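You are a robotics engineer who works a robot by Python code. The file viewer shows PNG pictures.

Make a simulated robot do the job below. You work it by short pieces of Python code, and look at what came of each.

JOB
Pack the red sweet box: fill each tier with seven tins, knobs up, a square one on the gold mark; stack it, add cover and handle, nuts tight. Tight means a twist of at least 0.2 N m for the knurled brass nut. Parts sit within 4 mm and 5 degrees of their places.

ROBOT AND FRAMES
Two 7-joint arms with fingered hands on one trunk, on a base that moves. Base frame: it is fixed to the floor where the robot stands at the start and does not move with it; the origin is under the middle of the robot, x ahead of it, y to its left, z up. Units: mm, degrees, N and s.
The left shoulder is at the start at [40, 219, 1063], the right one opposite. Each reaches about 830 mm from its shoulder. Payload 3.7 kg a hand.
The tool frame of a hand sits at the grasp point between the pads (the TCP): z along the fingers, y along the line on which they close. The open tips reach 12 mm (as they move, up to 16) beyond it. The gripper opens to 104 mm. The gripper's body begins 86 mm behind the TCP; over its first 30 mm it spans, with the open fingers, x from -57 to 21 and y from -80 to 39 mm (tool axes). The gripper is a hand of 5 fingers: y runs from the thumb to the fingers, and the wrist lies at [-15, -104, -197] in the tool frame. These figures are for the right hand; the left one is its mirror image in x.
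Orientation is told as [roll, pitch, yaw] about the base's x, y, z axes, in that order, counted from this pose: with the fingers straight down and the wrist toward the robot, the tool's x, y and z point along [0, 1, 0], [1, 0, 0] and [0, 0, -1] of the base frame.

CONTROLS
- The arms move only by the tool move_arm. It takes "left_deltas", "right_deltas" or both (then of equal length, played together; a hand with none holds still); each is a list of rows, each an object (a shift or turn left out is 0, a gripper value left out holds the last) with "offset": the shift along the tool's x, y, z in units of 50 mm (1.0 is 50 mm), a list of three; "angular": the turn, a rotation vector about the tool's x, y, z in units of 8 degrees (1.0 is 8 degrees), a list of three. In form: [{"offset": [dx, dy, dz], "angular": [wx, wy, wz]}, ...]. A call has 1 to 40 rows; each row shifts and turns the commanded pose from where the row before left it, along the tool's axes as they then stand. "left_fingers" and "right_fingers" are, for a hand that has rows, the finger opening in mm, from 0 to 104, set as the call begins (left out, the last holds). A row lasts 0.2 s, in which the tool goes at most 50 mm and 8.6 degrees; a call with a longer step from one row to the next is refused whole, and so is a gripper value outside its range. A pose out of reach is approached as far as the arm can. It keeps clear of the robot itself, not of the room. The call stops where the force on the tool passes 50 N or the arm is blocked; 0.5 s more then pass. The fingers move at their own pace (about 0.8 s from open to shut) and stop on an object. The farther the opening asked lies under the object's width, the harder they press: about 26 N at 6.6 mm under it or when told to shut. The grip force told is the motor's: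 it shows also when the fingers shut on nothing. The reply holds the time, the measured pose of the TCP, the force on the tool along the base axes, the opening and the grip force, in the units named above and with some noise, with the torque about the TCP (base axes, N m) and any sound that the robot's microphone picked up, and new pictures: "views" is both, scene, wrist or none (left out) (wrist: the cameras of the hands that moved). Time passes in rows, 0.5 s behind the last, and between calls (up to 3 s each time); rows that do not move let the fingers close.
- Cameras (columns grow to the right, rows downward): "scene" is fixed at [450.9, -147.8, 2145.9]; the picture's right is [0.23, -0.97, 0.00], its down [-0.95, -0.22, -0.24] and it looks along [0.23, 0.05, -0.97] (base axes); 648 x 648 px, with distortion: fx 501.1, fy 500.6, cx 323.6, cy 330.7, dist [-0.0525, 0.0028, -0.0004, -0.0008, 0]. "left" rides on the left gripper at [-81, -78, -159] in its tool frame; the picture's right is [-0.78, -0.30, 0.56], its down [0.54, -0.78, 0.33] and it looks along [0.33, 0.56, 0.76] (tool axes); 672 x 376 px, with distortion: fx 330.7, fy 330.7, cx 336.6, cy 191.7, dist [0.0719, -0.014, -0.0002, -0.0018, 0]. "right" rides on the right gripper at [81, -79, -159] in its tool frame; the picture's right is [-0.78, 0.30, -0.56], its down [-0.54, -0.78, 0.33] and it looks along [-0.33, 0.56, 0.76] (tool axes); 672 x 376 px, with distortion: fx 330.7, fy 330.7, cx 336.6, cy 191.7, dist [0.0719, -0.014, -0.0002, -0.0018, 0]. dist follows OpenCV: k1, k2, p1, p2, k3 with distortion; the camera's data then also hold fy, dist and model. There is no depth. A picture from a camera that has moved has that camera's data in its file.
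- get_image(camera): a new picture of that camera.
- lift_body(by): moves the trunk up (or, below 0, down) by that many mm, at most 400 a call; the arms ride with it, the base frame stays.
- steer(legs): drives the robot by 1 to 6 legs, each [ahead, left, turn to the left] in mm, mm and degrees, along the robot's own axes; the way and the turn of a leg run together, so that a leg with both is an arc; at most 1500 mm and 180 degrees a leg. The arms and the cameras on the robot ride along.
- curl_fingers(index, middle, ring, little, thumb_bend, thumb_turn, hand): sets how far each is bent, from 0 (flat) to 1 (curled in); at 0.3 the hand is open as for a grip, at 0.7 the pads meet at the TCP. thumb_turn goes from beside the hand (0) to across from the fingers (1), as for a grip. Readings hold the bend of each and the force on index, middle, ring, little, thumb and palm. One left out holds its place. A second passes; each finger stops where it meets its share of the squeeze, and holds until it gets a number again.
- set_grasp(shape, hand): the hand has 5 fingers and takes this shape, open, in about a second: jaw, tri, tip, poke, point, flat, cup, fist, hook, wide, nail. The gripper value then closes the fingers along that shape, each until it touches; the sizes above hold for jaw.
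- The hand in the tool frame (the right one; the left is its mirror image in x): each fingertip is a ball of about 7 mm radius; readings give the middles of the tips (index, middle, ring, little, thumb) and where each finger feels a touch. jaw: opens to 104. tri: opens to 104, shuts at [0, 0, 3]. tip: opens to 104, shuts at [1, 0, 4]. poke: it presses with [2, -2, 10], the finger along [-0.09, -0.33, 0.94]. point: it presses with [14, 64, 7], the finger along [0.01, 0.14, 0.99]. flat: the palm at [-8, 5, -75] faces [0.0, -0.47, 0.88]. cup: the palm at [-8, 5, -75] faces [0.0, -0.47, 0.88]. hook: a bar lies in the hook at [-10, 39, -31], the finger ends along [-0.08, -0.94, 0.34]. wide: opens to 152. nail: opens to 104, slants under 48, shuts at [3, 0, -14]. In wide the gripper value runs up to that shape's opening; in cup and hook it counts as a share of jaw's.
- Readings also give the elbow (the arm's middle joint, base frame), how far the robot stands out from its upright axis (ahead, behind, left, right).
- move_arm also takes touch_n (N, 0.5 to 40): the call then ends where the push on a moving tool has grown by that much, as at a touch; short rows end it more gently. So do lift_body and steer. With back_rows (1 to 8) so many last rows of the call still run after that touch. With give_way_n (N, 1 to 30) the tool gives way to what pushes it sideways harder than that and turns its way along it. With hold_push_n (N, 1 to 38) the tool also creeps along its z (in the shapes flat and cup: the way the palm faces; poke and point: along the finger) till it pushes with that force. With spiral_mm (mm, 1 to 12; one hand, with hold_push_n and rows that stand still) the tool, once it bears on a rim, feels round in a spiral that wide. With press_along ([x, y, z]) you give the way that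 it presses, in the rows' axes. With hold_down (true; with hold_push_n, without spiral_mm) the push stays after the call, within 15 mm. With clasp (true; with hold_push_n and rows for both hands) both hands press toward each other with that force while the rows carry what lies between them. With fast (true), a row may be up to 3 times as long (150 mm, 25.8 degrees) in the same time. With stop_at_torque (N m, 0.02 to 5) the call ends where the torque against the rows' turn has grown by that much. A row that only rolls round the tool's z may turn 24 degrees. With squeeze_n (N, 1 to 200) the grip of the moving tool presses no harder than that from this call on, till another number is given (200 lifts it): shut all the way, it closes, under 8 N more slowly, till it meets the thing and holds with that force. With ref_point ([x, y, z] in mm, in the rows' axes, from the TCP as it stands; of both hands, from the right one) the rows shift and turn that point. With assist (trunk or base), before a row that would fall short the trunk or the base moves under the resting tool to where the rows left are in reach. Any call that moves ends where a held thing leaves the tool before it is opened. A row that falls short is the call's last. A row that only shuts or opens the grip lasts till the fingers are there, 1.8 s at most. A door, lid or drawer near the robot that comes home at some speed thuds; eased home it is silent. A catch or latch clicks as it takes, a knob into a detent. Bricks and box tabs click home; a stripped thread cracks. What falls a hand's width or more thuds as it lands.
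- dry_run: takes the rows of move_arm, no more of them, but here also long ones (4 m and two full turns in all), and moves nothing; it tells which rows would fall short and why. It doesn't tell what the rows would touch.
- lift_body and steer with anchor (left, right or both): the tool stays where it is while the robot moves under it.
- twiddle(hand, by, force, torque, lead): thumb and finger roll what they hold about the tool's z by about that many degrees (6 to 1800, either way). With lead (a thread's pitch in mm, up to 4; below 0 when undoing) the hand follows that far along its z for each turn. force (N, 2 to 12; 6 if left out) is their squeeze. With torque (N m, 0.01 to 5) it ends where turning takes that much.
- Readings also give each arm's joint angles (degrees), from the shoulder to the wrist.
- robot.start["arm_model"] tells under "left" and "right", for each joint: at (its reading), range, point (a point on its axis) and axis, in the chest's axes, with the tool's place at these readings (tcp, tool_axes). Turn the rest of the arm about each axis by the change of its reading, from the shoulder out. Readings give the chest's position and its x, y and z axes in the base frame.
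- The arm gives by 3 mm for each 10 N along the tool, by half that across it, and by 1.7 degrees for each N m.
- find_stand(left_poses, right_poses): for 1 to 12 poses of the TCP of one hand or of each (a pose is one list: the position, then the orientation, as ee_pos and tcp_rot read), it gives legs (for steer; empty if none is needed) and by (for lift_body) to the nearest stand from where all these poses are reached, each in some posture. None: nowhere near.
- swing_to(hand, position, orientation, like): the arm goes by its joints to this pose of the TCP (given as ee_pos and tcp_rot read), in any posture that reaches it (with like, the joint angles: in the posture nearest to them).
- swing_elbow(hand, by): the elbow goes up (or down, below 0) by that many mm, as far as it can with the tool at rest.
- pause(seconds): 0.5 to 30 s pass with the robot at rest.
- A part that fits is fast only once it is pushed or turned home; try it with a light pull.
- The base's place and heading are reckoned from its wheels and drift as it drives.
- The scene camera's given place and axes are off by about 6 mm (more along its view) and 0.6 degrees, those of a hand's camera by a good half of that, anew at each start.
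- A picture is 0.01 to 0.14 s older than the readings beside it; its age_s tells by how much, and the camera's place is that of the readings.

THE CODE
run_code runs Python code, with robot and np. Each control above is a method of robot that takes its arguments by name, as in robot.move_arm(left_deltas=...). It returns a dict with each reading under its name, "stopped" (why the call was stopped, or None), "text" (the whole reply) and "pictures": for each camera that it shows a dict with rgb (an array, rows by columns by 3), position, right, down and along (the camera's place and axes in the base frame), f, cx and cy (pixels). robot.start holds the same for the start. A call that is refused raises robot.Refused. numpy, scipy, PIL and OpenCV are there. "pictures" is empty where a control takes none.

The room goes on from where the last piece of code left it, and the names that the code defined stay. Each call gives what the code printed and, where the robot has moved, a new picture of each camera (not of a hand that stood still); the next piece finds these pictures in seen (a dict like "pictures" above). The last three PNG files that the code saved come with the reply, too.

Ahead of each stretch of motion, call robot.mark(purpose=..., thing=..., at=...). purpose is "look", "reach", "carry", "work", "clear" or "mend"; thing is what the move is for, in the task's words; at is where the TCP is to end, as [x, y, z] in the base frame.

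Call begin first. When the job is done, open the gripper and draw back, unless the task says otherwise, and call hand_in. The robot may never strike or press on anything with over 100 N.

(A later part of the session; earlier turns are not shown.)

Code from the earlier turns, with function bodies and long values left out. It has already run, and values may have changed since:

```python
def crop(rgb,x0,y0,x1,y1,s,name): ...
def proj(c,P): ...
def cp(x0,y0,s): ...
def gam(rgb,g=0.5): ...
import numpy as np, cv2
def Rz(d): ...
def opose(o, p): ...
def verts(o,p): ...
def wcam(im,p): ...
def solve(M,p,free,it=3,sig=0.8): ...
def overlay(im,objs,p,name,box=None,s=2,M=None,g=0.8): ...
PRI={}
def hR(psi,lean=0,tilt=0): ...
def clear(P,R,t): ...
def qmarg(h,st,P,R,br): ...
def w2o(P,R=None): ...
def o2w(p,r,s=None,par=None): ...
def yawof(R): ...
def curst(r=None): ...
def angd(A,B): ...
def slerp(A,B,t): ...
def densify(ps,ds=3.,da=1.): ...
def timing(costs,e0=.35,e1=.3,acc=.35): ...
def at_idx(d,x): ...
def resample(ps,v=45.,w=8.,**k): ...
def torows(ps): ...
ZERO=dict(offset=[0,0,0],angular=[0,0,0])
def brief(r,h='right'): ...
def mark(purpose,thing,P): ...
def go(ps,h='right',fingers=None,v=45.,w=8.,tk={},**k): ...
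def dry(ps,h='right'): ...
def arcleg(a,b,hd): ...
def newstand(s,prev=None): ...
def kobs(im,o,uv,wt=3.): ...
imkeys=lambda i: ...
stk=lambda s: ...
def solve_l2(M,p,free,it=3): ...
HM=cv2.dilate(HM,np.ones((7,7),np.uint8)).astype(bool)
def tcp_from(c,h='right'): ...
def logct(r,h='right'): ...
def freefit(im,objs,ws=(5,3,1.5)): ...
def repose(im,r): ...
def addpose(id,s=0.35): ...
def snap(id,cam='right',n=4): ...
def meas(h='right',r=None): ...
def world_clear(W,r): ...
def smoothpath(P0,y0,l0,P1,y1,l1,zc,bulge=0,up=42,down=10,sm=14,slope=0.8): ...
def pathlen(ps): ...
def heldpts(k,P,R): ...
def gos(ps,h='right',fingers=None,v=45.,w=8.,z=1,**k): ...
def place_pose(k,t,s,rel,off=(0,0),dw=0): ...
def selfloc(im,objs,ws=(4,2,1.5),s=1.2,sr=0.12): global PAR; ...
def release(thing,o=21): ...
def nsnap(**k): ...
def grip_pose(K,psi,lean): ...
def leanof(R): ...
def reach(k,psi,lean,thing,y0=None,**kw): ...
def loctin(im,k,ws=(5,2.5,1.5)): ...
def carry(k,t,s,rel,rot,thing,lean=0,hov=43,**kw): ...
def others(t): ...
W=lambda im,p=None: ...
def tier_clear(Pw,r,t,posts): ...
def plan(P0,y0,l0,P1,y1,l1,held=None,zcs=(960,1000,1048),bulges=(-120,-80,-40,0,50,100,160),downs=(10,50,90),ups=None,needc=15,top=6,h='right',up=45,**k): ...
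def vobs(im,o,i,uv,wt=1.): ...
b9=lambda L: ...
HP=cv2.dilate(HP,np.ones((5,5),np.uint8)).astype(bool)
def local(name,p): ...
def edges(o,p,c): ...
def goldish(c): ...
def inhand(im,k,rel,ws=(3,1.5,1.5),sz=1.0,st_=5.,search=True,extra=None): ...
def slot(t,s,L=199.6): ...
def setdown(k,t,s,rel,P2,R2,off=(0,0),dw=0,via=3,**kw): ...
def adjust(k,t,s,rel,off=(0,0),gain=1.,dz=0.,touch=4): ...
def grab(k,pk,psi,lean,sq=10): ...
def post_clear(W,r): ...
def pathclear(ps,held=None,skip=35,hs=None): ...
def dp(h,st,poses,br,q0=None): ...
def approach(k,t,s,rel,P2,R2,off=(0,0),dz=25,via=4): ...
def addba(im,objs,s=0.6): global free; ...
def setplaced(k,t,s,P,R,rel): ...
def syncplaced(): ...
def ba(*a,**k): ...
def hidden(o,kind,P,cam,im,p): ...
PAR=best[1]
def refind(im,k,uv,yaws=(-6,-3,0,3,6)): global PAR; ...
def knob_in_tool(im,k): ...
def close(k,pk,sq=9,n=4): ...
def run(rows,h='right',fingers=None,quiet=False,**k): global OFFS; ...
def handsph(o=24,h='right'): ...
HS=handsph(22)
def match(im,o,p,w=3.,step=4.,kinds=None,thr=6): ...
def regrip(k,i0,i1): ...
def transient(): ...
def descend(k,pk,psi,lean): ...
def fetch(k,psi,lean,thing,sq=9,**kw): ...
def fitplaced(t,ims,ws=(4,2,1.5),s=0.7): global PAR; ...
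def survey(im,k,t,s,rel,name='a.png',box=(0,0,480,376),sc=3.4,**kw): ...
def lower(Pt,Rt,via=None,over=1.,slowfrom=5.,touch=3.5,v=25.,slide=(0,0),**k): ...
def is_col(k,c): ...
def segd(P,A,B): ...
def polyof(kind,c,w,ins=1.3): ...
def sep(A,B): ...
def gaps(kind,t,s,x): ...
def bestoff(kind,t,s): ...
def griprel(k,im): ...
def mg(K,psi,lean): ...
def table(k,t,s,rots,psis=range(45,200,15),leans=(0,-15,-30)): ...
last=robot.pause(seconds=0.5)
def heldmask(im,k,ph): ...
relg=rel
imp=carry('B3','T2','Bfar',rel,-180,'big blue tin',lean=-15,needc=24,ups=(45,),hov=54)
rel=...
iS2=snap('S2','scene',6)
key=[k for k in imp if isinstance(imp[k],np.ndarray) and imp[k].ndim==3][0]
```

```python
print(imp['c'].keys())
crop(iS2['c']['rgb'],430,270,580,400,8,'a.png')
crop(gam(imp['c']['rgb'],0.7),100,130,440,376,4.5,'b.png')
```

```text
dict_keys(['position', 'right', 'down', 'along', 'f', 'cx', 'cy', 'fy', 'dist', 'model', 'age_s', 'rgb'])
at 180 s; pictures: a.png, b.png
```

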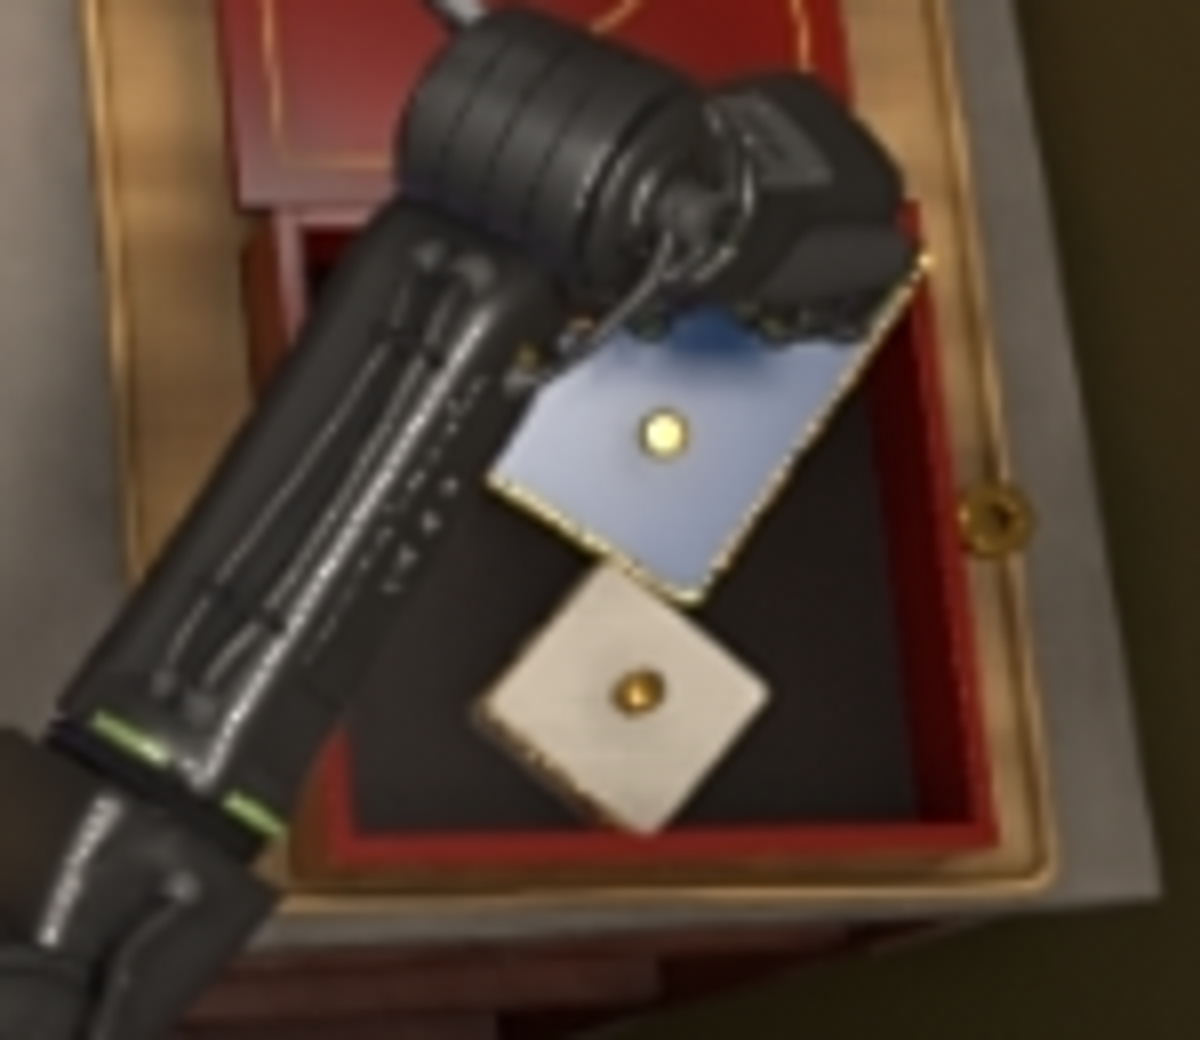

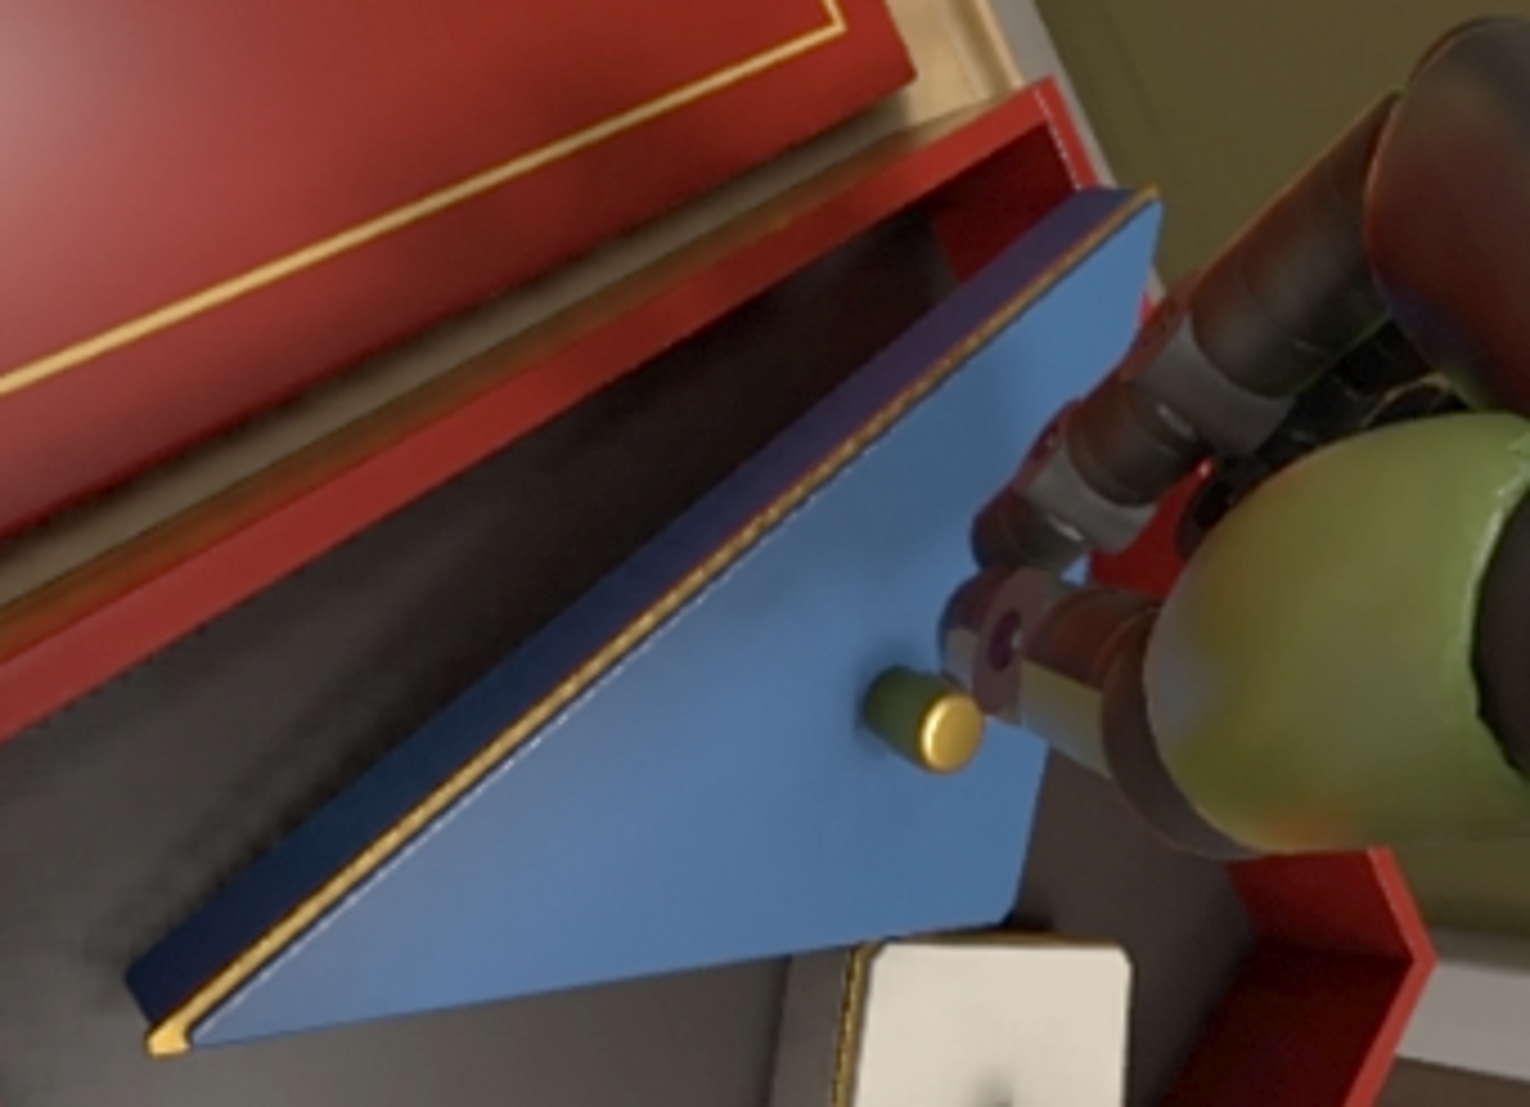

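```python
from scipy.optimize import least_squares
imp['mask']=HP;imp['kinds']=('rimo_n','rimo_f','rimi_n','rimi_f')
P2,R2=selfloc(imp,['T2'],s=1.0,ws=(3,1.5));p=dict(selfloc.p)
o='B3_h';ks=[o+f for f in('.a','.b','.z','.w','.rx','.ry')]
p.update(dict(zip(ks,[715,-755,905,168,-10,-10])))
print(verts(o,p).round(1))
cw=wcam(imp,p);cs=wcam(iS2,p)
def pts(x):
    q=dict(p);q.update(zip(ks,x));R,t=opose(o,q);V=verts(o,q);return V,t+R@[PAR['koB'],0,PAR['kh']]
V,K=pts([p[k] for k in ks]);print(proj(cw,V),proj(cw,K[None]))
```

```text
selfloc n=69 res 0.21 dTCP [ 0.5 -0.2 -0.3] drot [-0.0, -0.02, -0.06] sd [0.31, 0.34, 0.58]
[[ 765.2 -670.1  898.8]
 [ 654.4 -743.   892.1]
 [ 724.  -851.6  923.8]
 [ 770.3 -671.3  879.3]
 [ 656.5 -746.2  872.4]
 [ 727.9 -857.8  905. ]
 [ 697.6 -749.4  917.2]
 [ 697.4 -751.2  917.5]
 [ 697.7 -752.9  917.9]
 [ 698.5 -754.6  918.3]
 [ 699.6 -755.9  918.7]
 [ 701.1 -756.9  919.2]
 [ 702.8 -757.5  919.6]
 [ 704.6 -757.6  919.9]
 [ 706.4 -757.3  920.2]
 [ 708.  -756.5  920.3]
 [ 709.4 -755.3  920.4]
 [ 710.5 -753.8  920.3]
 [ 711.1 -752.   920.1]
 [ 711.3 -750.2  919.8]
 [ 711.  -748.5  919.4]
 [ 710.2 -746.8  919. ]
 [ 709.1 -745.5  918.6]
 [ 707.6 -744.5  918.1]
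 [ 705.9 -743.9  917.7]
 [ 704.1 -743.8  917.4]
 [ 702.3 -744.1  917.1]
 [ 700.7 -744.9  917. ]
 [ 699.3 -746.1  916.9]
 [ 698.2 -747.6  917. ]
 [ 701.5 -752.3  902.1]
 [ 701.4 -753.8  902.4]
 [ 701.7 -755.3  902.7]
 [ 702.3 -756.6  903. ]
 [ 703.2 -757.7  903.4]
 [ 704.4 -758.5  903.7]
 [ 705.8 -759.   904.1]
 [ 707.3 -759.1  904.4]
 [ 708.8 -758.8  904.6]
 [ 710.1 -758.2  904.7]
 [ 711.2 -757.2  904.7]
 [ 712.1 -755.9  904.7]
 [ 712.6 -754.5  904.5]
 [ 712.8 -753.   904.3]
 [ 712.5 -751.6  903.9]
 [ 711.9 -750.3  903.6]
 [ 710.9 -749.2  903.2]
 [ 709.7 -748.3  902.9]
 [ 708.3 -747.9  902.5]
 [ 706.9 -747.8  902.3]
 [ 705.4 -748.1  902.1]
 [ 704.1 -748.7  901.9]
 [ 702.9 -749.7  901.9]
 [ 702.1 -750.9  902. ]
 [ 765.9 -669.1  898.9]
 [ 653.8 -742.9  892.1]
 [ 724.2 -852.7  924.2]]
[[ 96.4 299.9]
 [289.1 355. ]
 [357.7 197.6]
 [ 81.7 289.6]
 [274.1 346.2]
 [343.3 194.3]
 [291.5 301.5]
 [293.6 299.9]
 [295.4 297.8]
 [296.9 295.3]
 [297.8 292.5]
 [298.2 289.8]
 [298.1 287.2]
 [297.4 284.9]
 [296.2 283.1]
 [294.5 281.8]
 [292.5 281.2]
 [290.3 281.3]
 [288.  282.2]
 [285.9 283.8]
 [283.9 285.9]
 [282.4 288.4]
 [281.4 291.3]
 [280.9 294.1]
 [281.1 296.9]
 [281.9 299.2]
 [283.2 301.1]
 [285.  302.3]
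 [287.  302.8]
 [289.3 302.5]
 [277.8 293.4]
 [279.5 292.2]
 [280.9 290.5]
 [282.1 288.6]
 [282.9 286.5]
 [283.2 284.3]
 [283.1 282.3]
 [282.5 280.5]
 [281.5 279. ]
 [280.2 278. ]
 [278.5 277.6]
 [276.8 277.7]
 [274.9 278.3]
 [273.2 279.5]
 [271.6 281.1]
 [270.4 283.1]
 [269.6 285.3]
 [269.2 287.5]
 [269.4 289.6]
 [270.  291.5]
 [271.1 292.9]
 [272.5 293.9]
 [274.1 294.3]
 [275.9 294.1]
 [ 93.4 300.3]
 [289.4 355.9]
 [358.6 196.7]] [[289.8 291.9]]
at 180 s; pictures: none, as the robot has not moved
```

```python
uvh=np.array([cp(100,130,4.5)(170,1047),cp(100,130,4.5)(1015,920),cp(100,130,4.5)(1165,195),cp(100,130,4.5)(950,730)]) if callable(cp(100,130,4.5)) else None
uvs=np.array([cp(430,270,8)(695,603),cp(430,270,8)(930,255),cp(430,270,8)(663,433)])
def res(x):
    V,K=pts(x);return np.r_[(proj(cw,np.r_[V[:3],K[None]])-uvh).ravel(),(proj(cs,np.r_[V[1:3],K[None]])-uvs).ravel()]
r_=least_squares(res,[p[k] for k in ks]);print(r_.x,r_.fun.round(1));p.update(zip(ks,r_.x))
for k in ks: PRI[k]=(p[k],4)
imp.pop('kinds',None);imp['notbot']=False
for w in (3,2,1.5):
    M_=[(imp,o,match(imp,o,p,w=w,step=2.5))];p,sd_,r=solve(M_,p,ks,sig=0.5)
print(len(r),np.std(r),[(round(p[k],1),round(sd_[k],2)) for k in ks]);V,K=pts([p[k] for k in ks]);print(V[:6],K)
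print('scene resid',proj(cs,np.r_[V[1:3],K[None]])-uvs)
ow='W2_p';kw_=[ow+'.a',ow+'.b',ow+'.w'];print([p[k] for k in kw_])
for k in kw_: PRI[k]=(p[k],4)
for w in (5,3,1.5):
    Mw=[(imp,ow,match(imp,ow,p,w=w,step=2.,kinds=('near','far'))),(iS2,ow,match(iS2,ow,p,w=2,step=4.))];p,sd_,r=solve(Mw,p,kw_,sig=0.5)
    print(len(r),np.std(r),[(round(p[k],1),round(sd_[k],2)) for k in kw_])
print(slot('T2','W'));pF=p
overlay(imp,['T2',o,ow],p,'a.png',(100,130,440,376),4.5,M_+Mw[:1],g=0.65)
overlay(iS2,['T2',o,ow],p,'b.png',(430,270,580,400),8,Mw[1:],g=0.65)
```

```text
[ 704.7 -766.1  907.1  187.7  -12.6  -11.4] [-0.1 -0.1  0.  -0.1 -0.2  0.1 -0.   0.4  0.3 -0.6  0.2  0.1  0.8 -0.2]
87 0.3734789196611405 [(np.float64(705.8), np.float64(0.33)), (np.float64(-764.8), np.float64(0.3)), (np.float64(909.0), np.float64(0.62)), (np.float64(187.4), np.float64(0.19)), (np.float64(-11.9), np.float64(0.41)), (np.float64(-12.4), np.float64(0.29))]
[[ 726.  -669.3  893.2]
 [ 644.5 -774.1  897.3]
 [ 745.5 -851.1  936.4]
 [ 731.1 -670.8  873.7]
 [ 647.3 -778.4  878. ]
 [ 751.  -857.5  918.1]] [ 694.4 -762.8  922.6]
scene resid [[-0.3 -1.1]
 [ 0.1 -0.2]
 [ 0.6 -0.7]]
[np.float64(616.4974760433488), np.float64(-751.4414252758082), np.float64(-46.00929064884832)]
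93 0.3340699036763992 [(np.float64(613.4), np.float64(0.14)), (np.float64(-751.6), np.float64(0.13)), (np.float64(-44.8), np.float64(0.34))]
90 0.3164369509460971 [(np.float64(613.4), np.float64(0.14)), (np.float64(-751.7), np.float64(0.14)), (np.float64(-44.7), np.float64(0.34))]
91 0.31470703098727415 [(np.float64(613.4), np.float64(0.14)), (np.float64(-751.7), np.float64(0.14)), (np.float64(-44.7), np.float64(0.34))]
(array([ 617. , -751.5,  893.2]), 43.73)
at 180 s; pictures: a.png, b.png
```

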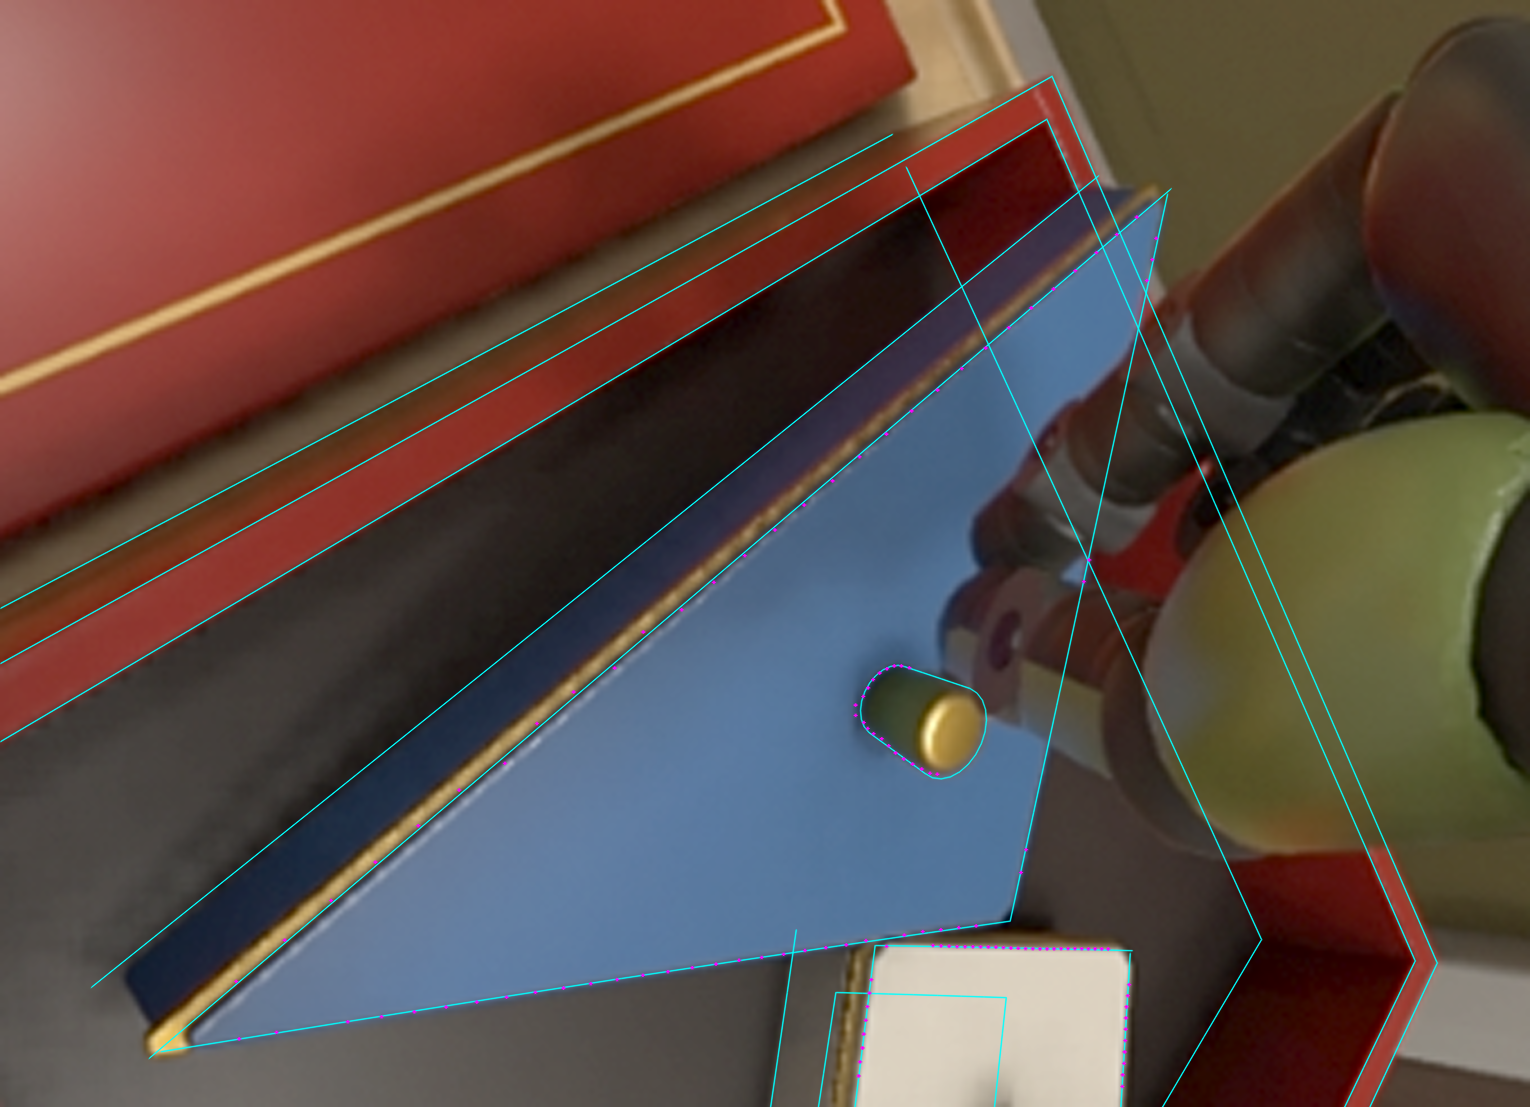

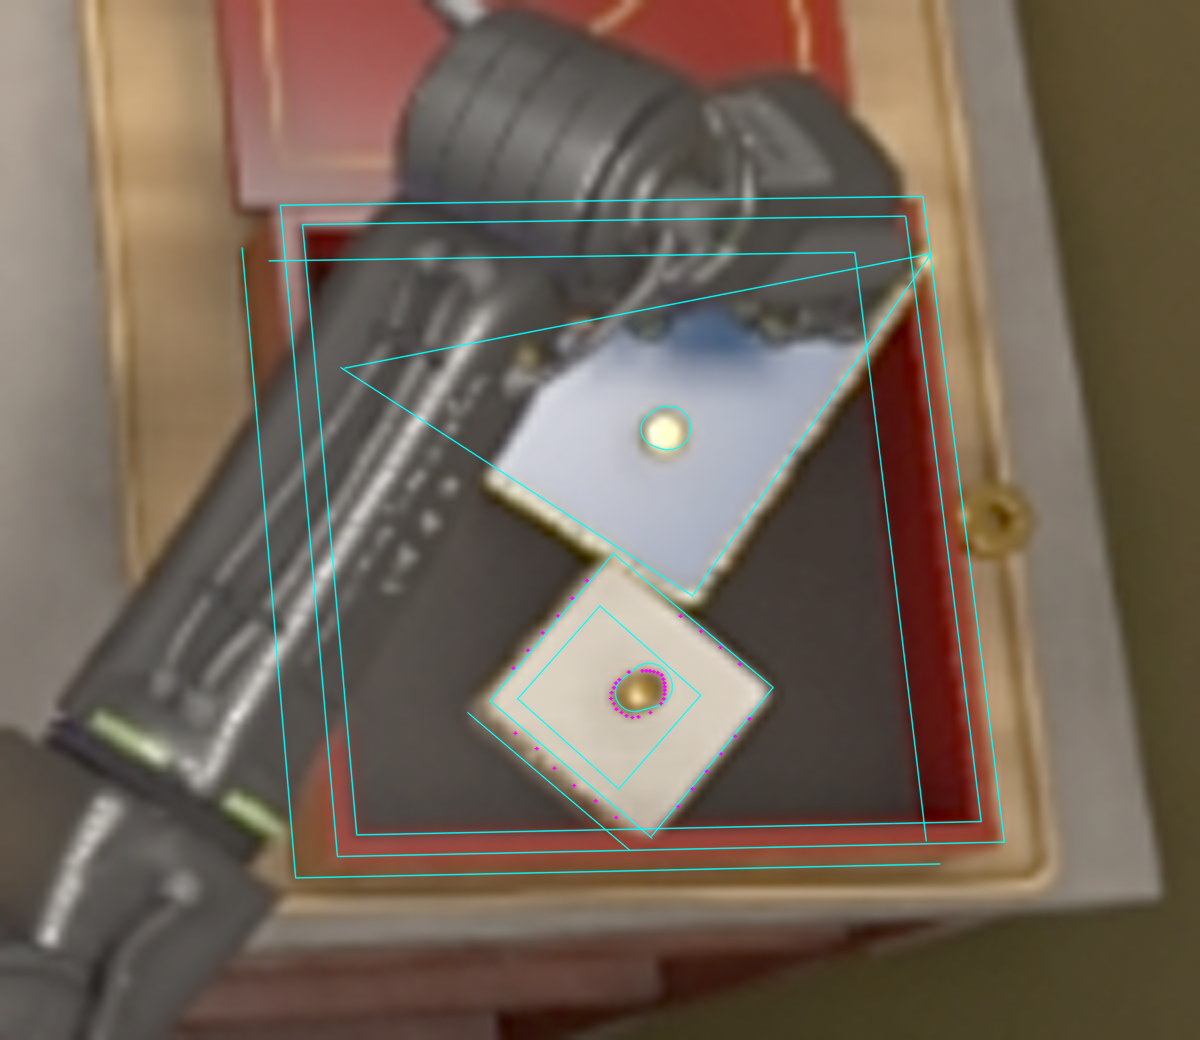

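```python
p=dict(pF)
def res2(x):
    V,K=pts(x);return np.r_[res(x)/np.r_[[0.5]*8,[1.0]*6],(V[3:5,2]-873.2)/0.5]
r_=least_squares(res2,[p[k] for k in ks]);print(r_.x,r_.fun.round(1));p.update(zip(ks,r_.x))
for k in ks: PRI[k]=(p[k],4)
PRI[o+'.z']=(p[o+'.z'],0.15)
for w in (2,1.5):
    M_=[(imp,o,match(imp,o,p,w=w,step=2.5))];p,sd_,r=solve(M_,p,ks,sig=0.5)
print(len(r),np.std(r),[(round(p[k],1),round(sd_[k],2)) for k in ks]);V,K=pts([p[k] for k in ks]);print(V[:6],K);pF=p
mark('mend','big blue tin',K)
last=robot.set_grasp(shape='tri',hand='right');print(last['right_fingertips'],last['right_bend'],last['right_opening'])
```

```text
[ 704.8 -766.2  907.1  187.4  -11.4  -13. ] [ 1.4  0.2 -4.1 -1.5 -0.5  1.2  0.3  0.5 -0.1 -0.6  0.3  0.4  0.9 -0.1 -1.2  4.3]
87 0.19822770302099818 [(np.float64(704.5), np.float64(0.11)), (np.float64(-766.2), np.float64(0.16)), (np.float64(907.1), np.float64(0.15)), (np.float64(187.7), np.float64(0.17)), (np.float64(-11.9), np.float64(0.35)), (np.float64(-12.0), np.float64(0.21))]
[[ 724.3 -670.7  890.9]
 [ 643.2 -775.7  896. ]
 [ 744.8 -852.3  934.2]
 [ 729.1 -672.2  871.3]
 [ 645.8 -780.1  876.6]
 [ 750.2 -858.7  915.8]] [ 693.2 -764.2  920.8]
[[8.8, 53.7, 5.0], [-8.7, 52.2, 4.0], [-25.0, -6.9, -56.2], [-36.7, -6.8, -62.3], [-0.4, -55.0, 3.2]] [0.34, 0.35, 0.95, 0.97, 0.34, 0.98] 95.4
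at 181 s; pictures: scene, right
```

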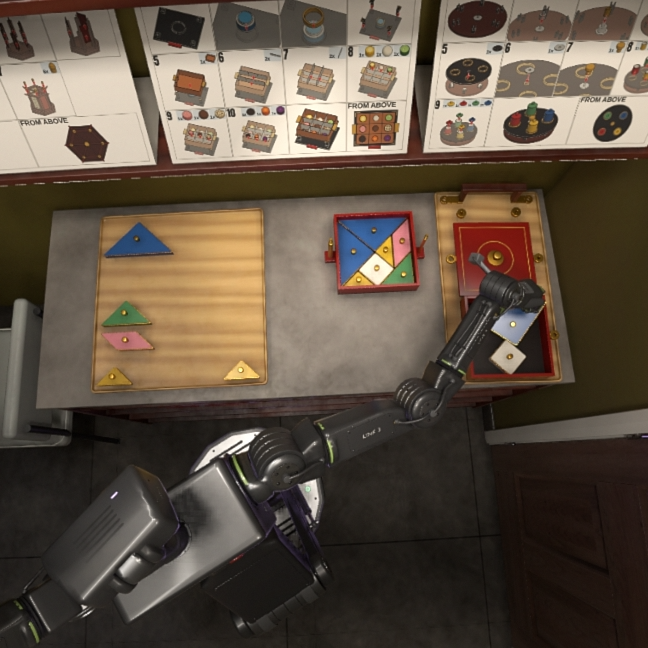

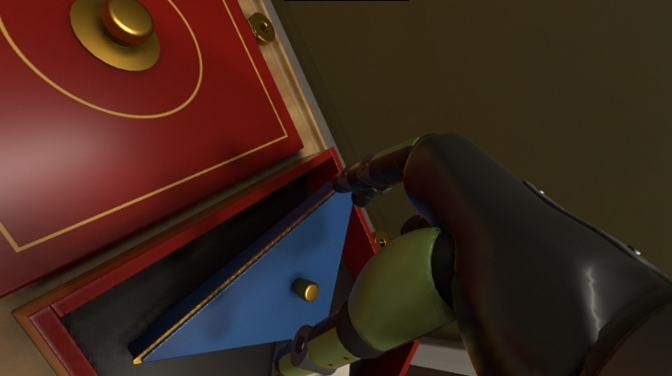

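```python
print(HS.round(0).tolist())
Rt,ct=opose('B3_h',pF);n=Rt[:,2];Kb=ct+Rt@[PAR['koB'],0,0];wt=pF['B3_h.w'];print(n,Kb)
HS_tip=HS.copy()
HS_tri=np.r_[HS,[[x,y,z,r] for x in(8.7,-8.7) for y,z,r in((20,4,8),(33,-15,10),(42,-40,11),(35,-65,12))]]
st=curst()
for psi in(-95,-85,-75,-65,-55):
    Rrel=Rz(-178.73)@hR(psi,0);Rg=Rt@Rrel;Pg=Kb+n*9.3-Rg@[0,-1.2,3.7]
    Ks,ws=slot('T2','Bfar');R1=hR(psi,0);P1=Ks+[0,0,9.3]-R1@[0,-1.2,3.7]
    HS=HS_tri
    print(psi,Pg,'margin %.0f %.0f'%(qmarg('right',st,Pg,Rg,0)[1].max(),qmarg('right',st,P1,R1,0)[1].max()),'clear %.0f %.0f'%(clear(Pg,Rg,'T2'),clear(P1,R1,'T2')),'turn %.0f'%angd(meas()[1],Rg))
```

```text
[[1.0, 17.0, 4.0, 7.0], [1.0, 18.0, -1.0, 7.0], [2.0, 20.0, -6.0, 8.0], [2.0, 22.0, -11.0, 8.0], [2.0, 23.0, -16.0, 8.0], [2.0, 23.0, -16.0, 8.0], [2.0, 26.0, -22.0, 9.0], [3.0, 29.0, -27.0, 9.0], [4.0, 32.0, -32.0, 9.0], [4.0, 34.0, -38.0, 10.0], [4.0, 34.0, -38.0, 10.0], [6.0, 32.0, -49.0, 10.0], [7.0, 29.0, -60.0, 11.0], [8.0, 27.0, -71.0, 12.0], [10.0, 24.0, -82.0, 13.0], [0.0, -18.0, 3.0, 7.0], [0.0, -21.0, -3.0, 8.0], [0.0, -24.0, -8.0, 8.0], [0.0, -28.0, -14.0, 9.0], [0.0, -31.0, -20.0, 10.0], [0.0, -31.0, -20.0, 10.0], [0.0, -34.0, -28.0, 11.0], [0.0, -38.0, -36.0, 12.0], [0.0, -41.0, -44.0, 13.0], [0.0, -44.0, -52.0, 14.0], [0.0, -44.0, -52.0, 14.0], [0.0, -43.0, -61.0, 16.0], [1.0, -42.0, -70.0, 18.0], [2.0, -41.0, -79.0, 19.0], [2.0, -40.0, -88.0, 21.0], [-10.0, 2.0, -21.0, 9.0], [-10.0, 8.0, -24.0, 9.0], [-10.0, 15.0, -28.0, 10.0], [-10.0, 22.0, -31.0, 10.0], [-10.0, 28.0, -34.0, 10.0], [-10.0, 28.0, -34.0, 10.0], [-10.0, 27.0, -46.0, 11.0], [-10.0, 26.0, -58.0, 12.0], [-10.0, 25.0, -70.0, 13.0], [-10.0, 24.0, -82.0, 14.0], [-10.0, 2.0, -21.0, 9.0], [-10.0, -2.0, -34.0, 8.0], [-10.0, -6.0, -46.0, 8.0], [-27.0, 2.0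, -26.0, 9.0], [-27.0, 8.0, -29.0, 9.0], [-27.0, 15.0, -32.0, 10.0], [-27.0, 22.0, -36.0, 10.0], [-27.0, 28.0, -39.0, 10.0], [-27.0, 28.0, -39.0, 10.0], [-27.0, 27.0, -50.0, 11.0], [-27.0, 26.0, -62.0, 12.0], [-27.0, 25.0, -73.0, 13.0], [-27.0, 24.0, -84.0, 14.0], [-27.0, 2.0, -26.0, 9.0], [-27.0, -2.0, -37.0, 8.0], [-27.0, -6.0, -48.0, 8.0], [-44.0, 2.0, -37.0, 9.0], [-44.0, 8.0, -40.0, 9.0], [-44.0, 15.0, -44.0, 10.0], [-44.0, 22.0, -47.0, 10.0], [-44.0, 28.0, -50.0, 10.0], [-44.0, 28.0, -50.0, 10.0], [-44.0, 27.0, -60.0, 11.0], [-44.0, 26.0, -70.0, 12.0], [-44.0, 25.0, -80.0, 13.0], [-44.0, 24.0, -90.0, 14.0], [-44.0, 2.0, -37.0, 9.0], [-44.0, -2.0, -46.0, 8.0], [-44.0, -6.0, -54.0, 8.0], [4.0, 15.0, -90.0, 20.0], [4.0, -1.0, -100.0, 20.0], [4.0, -18.0, -109.0, 21.0], [4.0, -34.0, -118.0, 22.0], [4.0, -50.0, -128.0, 22.0], [-17.0, 15.0, -90.0, 20.0], [-17.0, -1.0, -100.0, 20.0], [-17.0, -18.0, -109.0, 21.0], [-17.0, -34.0, -118.0, 22.0], [-17.0, -50.0, -128.0, 22.0], [-38.0, 15.0, -90.0, 20.0], [-38.0, -1.0, -100.0, 20.0], [-38.0, -18.0, -109.0, 21.0], [-38.0, -34.0, -118.0, 22.0], [-38.0, -50.0, -128.0, 22.0], [-15.0, -55.0, -135.0, 36.0], [-15.0, -71.0, -156.0, 40.0], [-15.0, -88.0, -176.0, 44.0], [-15.0, -104.0, -197.0, 48.0], [88.0, -92.0, -176.0, 27.0], [88.0, -92.0, -176.0, 12.0], [66.0, -92.0, -176.0, 12.0], [44.0, -91.0, -177.0, 12.0], [22.0, -90.0, -178.0, 12.0], [0.0, -90.0, -178.0, 12.0]]
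[-0.2  0.2  1. ] [ 696.5 -767.4  905.6]
-95 [ 693.9 -765.9  918.3] margin 30 21 clear 52 26 turn 35
-85 [ 694.1 -765.9  918.4] margin 29 29 clear 51 20 turn 30
-75 [ 694.3 -765.8  918.4] margin 27 34 clear 48 15 turn 26
-65 [ 694.5 -765.7  918.4] margin 27 35 clear 46 10 turn 27
-55 [ 694.6 -765.6  918.4] margin 28 32 clear 44 6 turn 30
at 181 s; pictures: none, as the robot has not moved
```

```python
Rrel=Rz(-178.73)@hR(-80,0);G3=np.array([0,-1.2,3.7])
Rg=Rt@Rrel;Pg=Kb+n*9.3-Rg@G3;P,R=meas()
ps=resample([(P,R),(Pg+n*34,slerp(R,Rg,.8)),(Pg+n*22,Rg)],18,6,e0=.5,e1=.4,acc=.4)
print(dry(ps[1:]));mark('mend','big blue tin',Pg);run(torows(ps),fingers=26)
print(last['right_fingertips'])
imh=nsnap();imh['mask']=HM;imh['notbot']=False
p=dict(pF);imh['kinds']=('rimo_n','rimo_f','rimi_n','rimi_f')
for k in imkeys(imh['id']): p[k]=0.
imh.pop('kinds')
for k in ks: PRI[k]=(p[k],1.5 if k[-1] in 'abz' else 0.6)
for w in (4,2,1.5):
    M_=[(imh,o,match(imh,o,p,w=w,step=2.5))];p,sd_,r=solve(M_,p,ks,sig=0.5)
print(len(r),np.std(r),[(round(p[k],1),round(sd_[k],2)) for k in ks]);pH=p
overlay(imh,['T2',o,ow],p,'a.png',(60,80,460,376),3.5,M_,g=0.65)
```

```text
(4, 'every row is in reach\nright fingertips at the last pose, as now bent (base frame): [[906.0, -587.0, 951.0], [892.0, -598.0, 949.0], [830.0, -547.0, 987.0], [819.0, -552.0, 992.0], [838.0, -500.0, 922.0]]')
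R t=183.2 stop= None P [ 690.8 -759.9  939.5] yaw -72.4 z-axis [ 12.  -11.9] F [-0.6, 0.8, 0.5] M [0.03, -0.02, -0.02] open 25.5 grip 0.0 q [139 134 -93  75  22 -64  38] elb [ 390. -448. 1004.]
   meas-cmd [1.  1.5 0.1] [-0.1 -0.2 -0.2]
[[8.6, 19.0, 3.7], [-9.3, 19.1, 4.4], [-25.7, -6.9, -54.2], [-36.7, -6.8, -62.3], [0.0, -20.1, 2.6]]
60 0.2389409865655774 [(np.float64(704.7), np.float64(0.07)), (np.float64(-763.8), np.float64(0.19)), (np.float64(907.9), np.float64(0.54)), (np.float64(187.5), np.float64(0.09)), (np.float64(-12.2), np.float64(0.45)), (np.float64(-12.1), np.float64(0.53))]
at 183 s; pictures: scene, right, a.png
```

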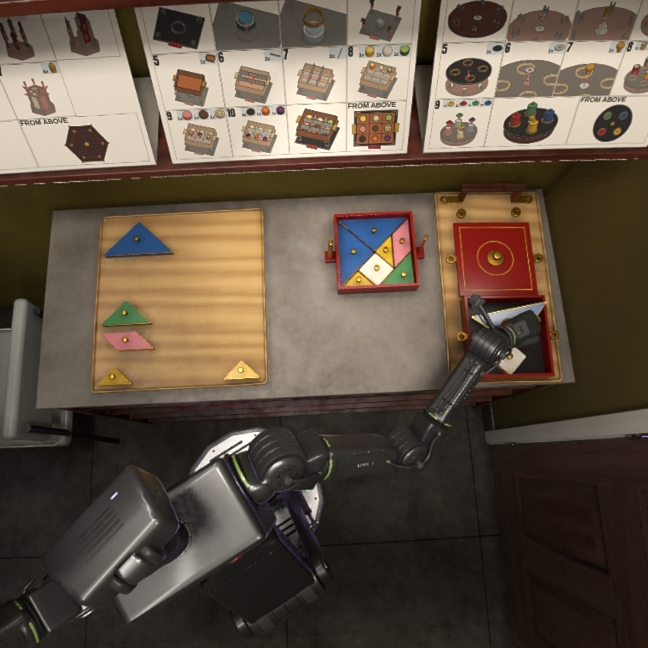

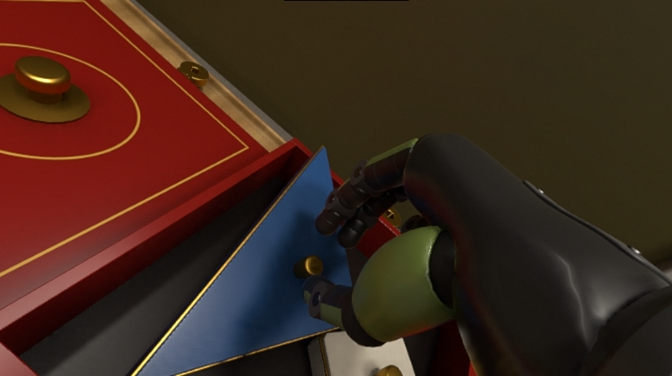

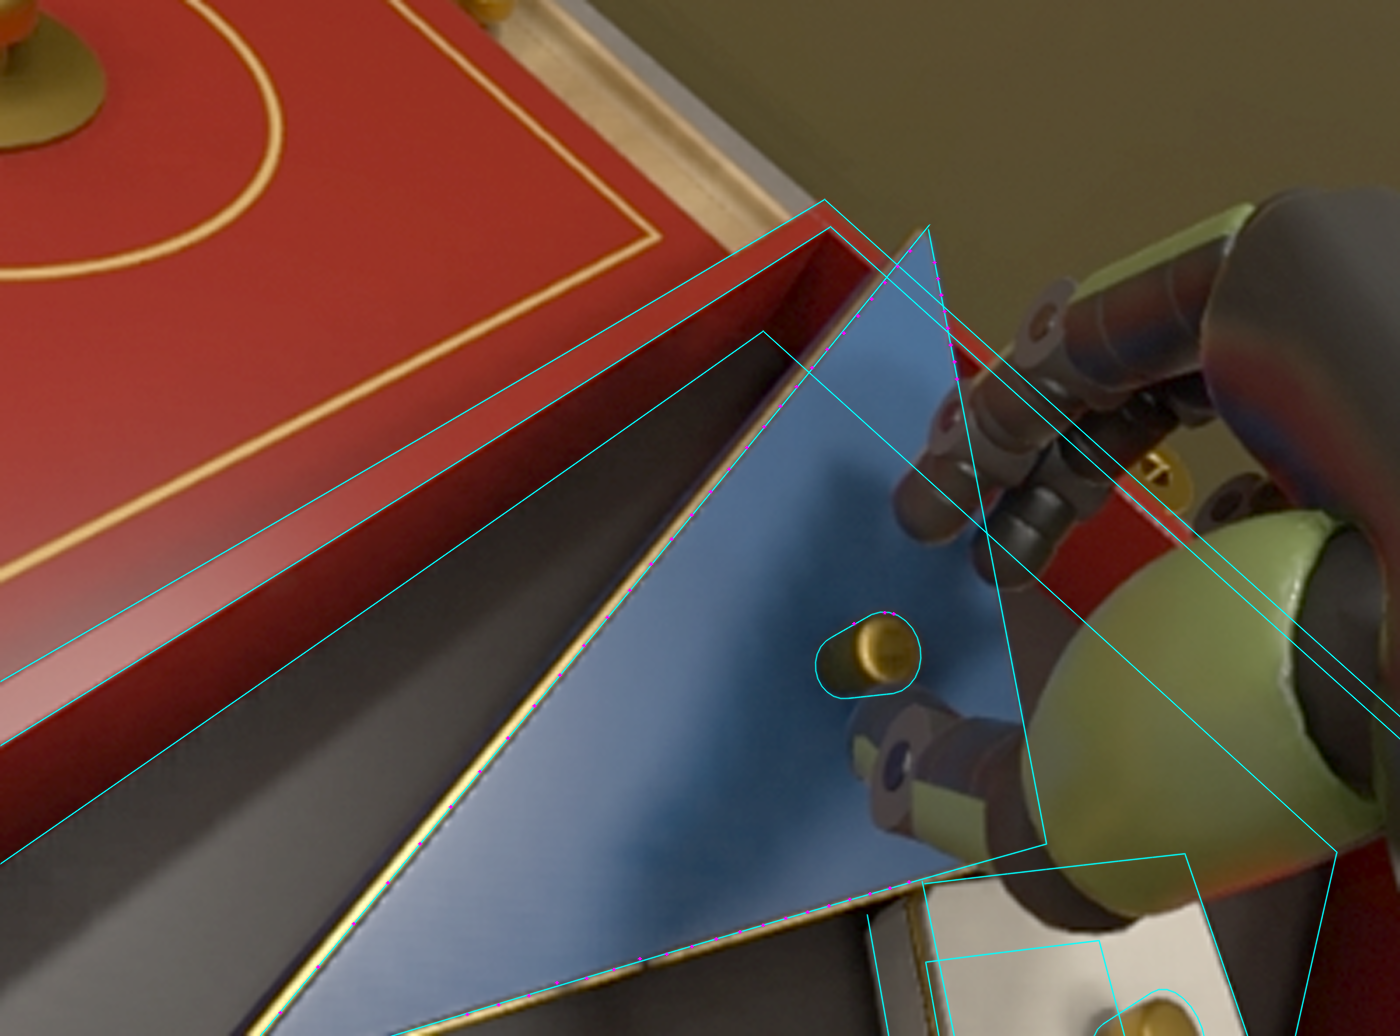

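```python
G3=np.array([0,0.5,3.7])
Rt,ct=opose('B3_h',pH);n=Rt[:,2];Kb=ct+Rt@[PAR['koB'],0,0]
P,R=meas();Rg=R;Pg=Kb+n*9.0-Rg@G3
ps=resample([(P,R),(Pg+n*14,Rg),(Pg,Rg)],14,3,e0=.5,e1=.2,acc=.4)
run(torows(ps),touch_n=4);print('err',meas()[0]-Pg,last['right_finger forces'])
HM3=HM.copy();cv2.fillPoly(HM3.view(np.uint8),[np.array([[310,215],[345,170],[400,140],[400,230],[360,255],[330,250]])],1)
imh=nsnap();imh['mask']=HM3;p=dict(pH)
for k in imkeys(imh['id']): p[k]=0.
for k in ks: PRI[k]=(p[k],1.5 if k[-1] in 'ab' else 0.5)
for w in (4,2,1.5):
    M_=[(imh,o,match(imh,o,p,w=w,step=2.5))];p,sd_,r=solve(M_,p,ks,sig=0.5)
print(len(r),np.std(r),[(round(p[k],1),round(sd_[k],2)) for k in ks]);pH2=p
Rt,ct=opose('B3_h',pH2);n=Rt[:,2];Kb=ct+Rt@[PAR['koB'],0,0];P,R=meas();print('knob base in tool',R.T@(Kb-P),'axis',R.T@n)
overlay(imh,[o],p,'a.png',(160,100,460,376),4.5,M_,g=0.65)
```

```text
R t=184.7 stop= None P [ 691.8 -761.6  918.7] yaw -72.4 z-axis [ 11.9 -11.8] F [0.4, 0.1, -0.2] M [-0.03, -0.04, -0.02] open 24.7 grip 0.1 q [140 134 -95  73  21 -61  39] elb [ 391. -449. 1002.]
   meas-cmd [-1.   1.8  0.3] [-0.  -0.2 -0.2]
err [-2.1  0.3  0.2] [0.0, 0.1, 0.0, 0.0, 0.1, 0.0]
56 0.23117552117446 [(np.float64(703.6), np.float64(0.07)), (np.float64(-763.2), np.float64(0.15)), (np.float64(908.0), np.float64(0.39)), (np.float64(187.6), np.float64(0.09)), (np.float64(-12.4), np.float64(0.34)), (np.float64(-12.3), np.float64(0.46))]
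knob base in tool [ 1.1  0.5 13. ] axis [-0. -0. -1.]
at 185 s; pictures: scene, right, a.png
```

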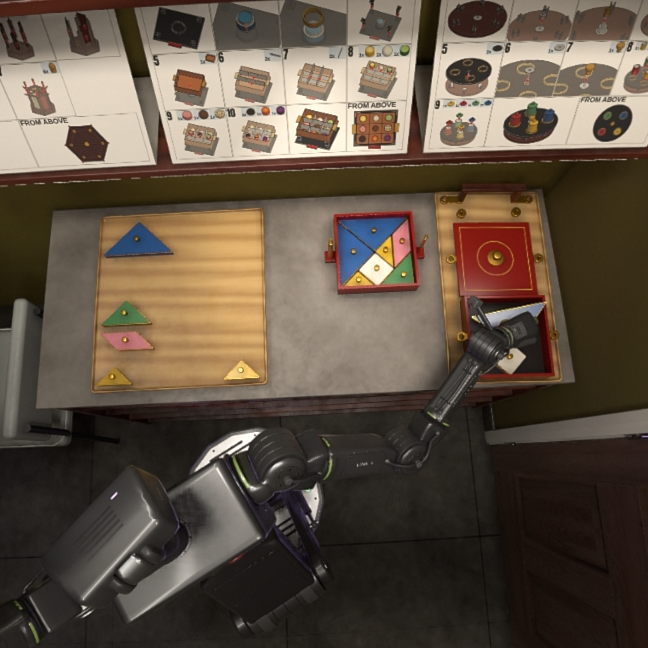

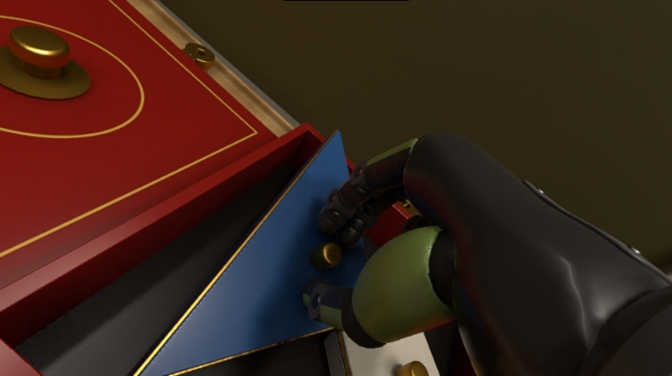

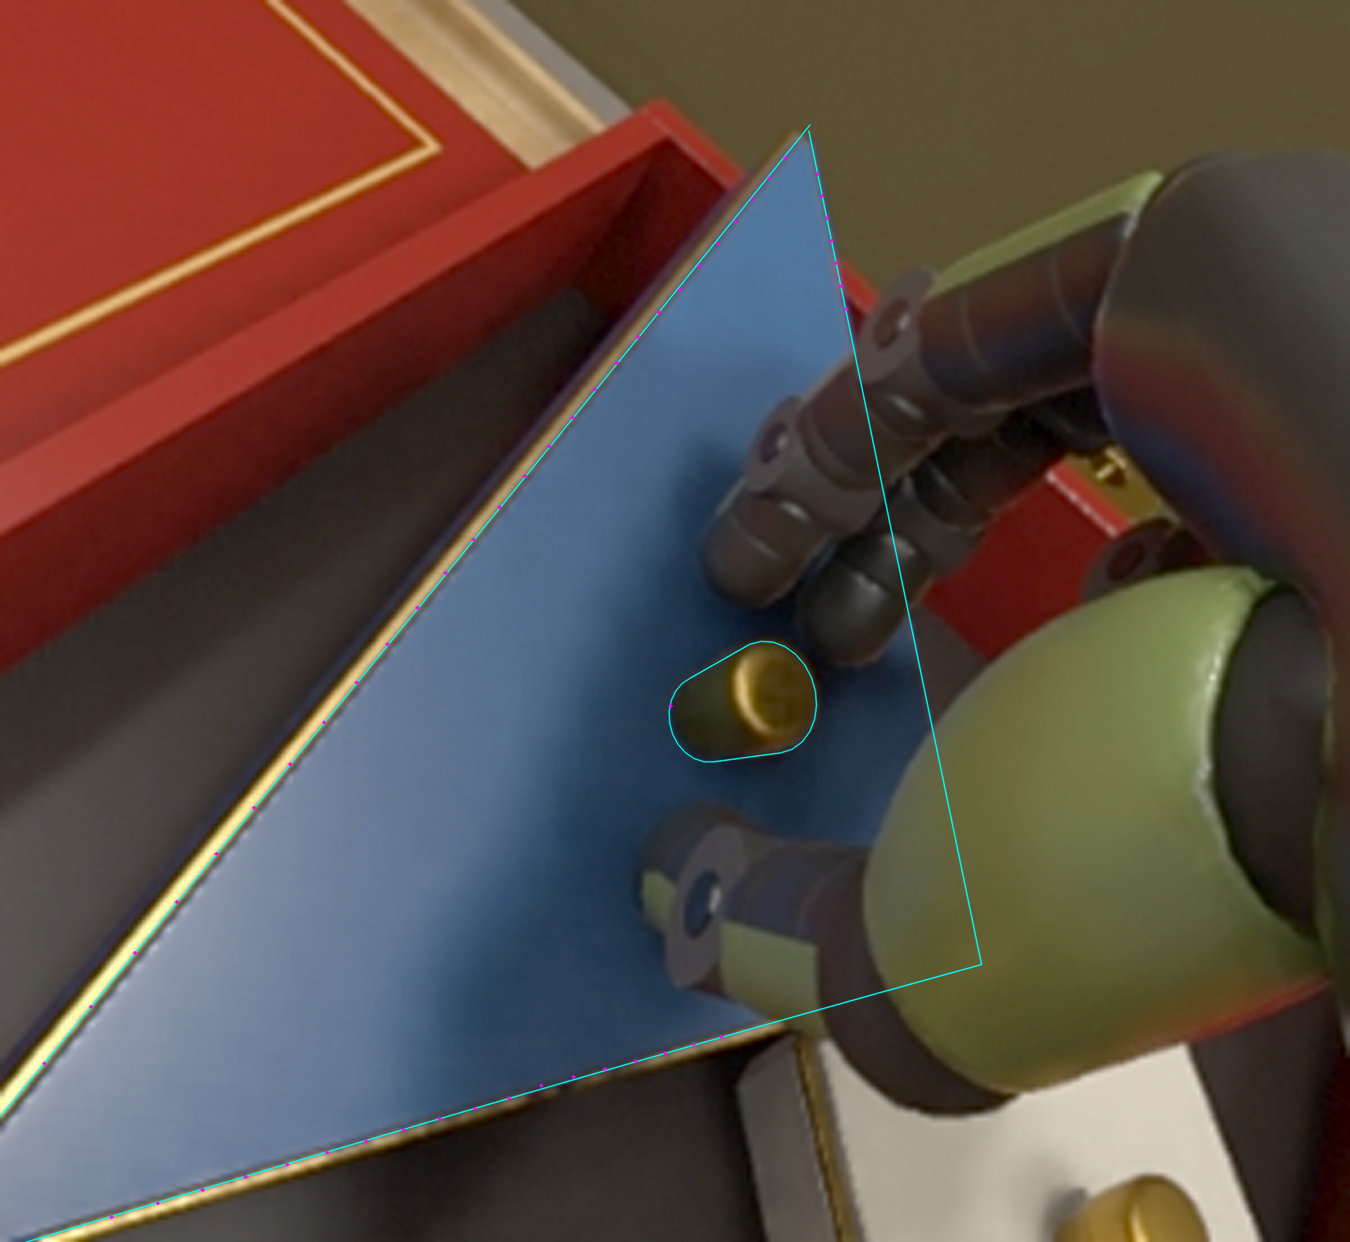

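```python
rel0=(R.T@(ct-P),R.T@Rt)
run([ZERO]*4,fingers=0,squeeze_n=12);print('touch',last.get('right_touch'),last['right_fingertips'],last['right_finger forces'])
HP_tip=HP.copy();HM_tip=HM.copy()
HP3=HP.copy();cv2.fillPoly(HP3.view(np.uint8),[np.array([[306,235],[318,205],[345,170],[400,140],[400,230],[362,262],[338,266],[325,245]])],1);HP=HP3
im=nsnap();im['notbot']=False
relg=inhand(im,'B3',rel0,sz=0.4,st_=1.,search=False)
v=im['c']['rgb'].copy();overlay(im,['B3_h'],inhand.p,'a.png',(160,100,460,376),4.5,inhand.M,g=0.65)
```

```text
R t=186.9 stop= None P [ 692.1 -761.5  918.5] yaw -72.4 z-axis [ 11.9 -11.8] F [0.7, -0.2, -0.3] M [0.02, 0.01, 0.0] open 4.7 grip 10.9 q [140 134 -95  73  21 -61  39] elb [ 391. -449. 1002.]
   meas-cmd [-0.7  1.9  0.1] [-0.  -0.2 -0.2]
touch [[5.4, 7.1, 3.9], [-5.2, 5.3, 2.8], None, None, [-0.6, -4.4, 2.6]] [[9.2, 9.8, 4.6], [-8.8, 8.9, 2.5], [-25.1, -5.5, -63.7], [-36.2, -5.4, -70.0], [-0.2, -9.6, 3.0]] [6.3, 4.9, 0.0, 0.1, 9.6, 0.0]
in hand n=56 res 0.26 dyaw 0.65 tilt -12.0 -12.7 knob in tool [ 0.5  1.4 13.3] sd [0.08, 0.18, 0.38, 0.11, 0.44, 0.79]
at 187 s; pictures: scene, right, a.png
```

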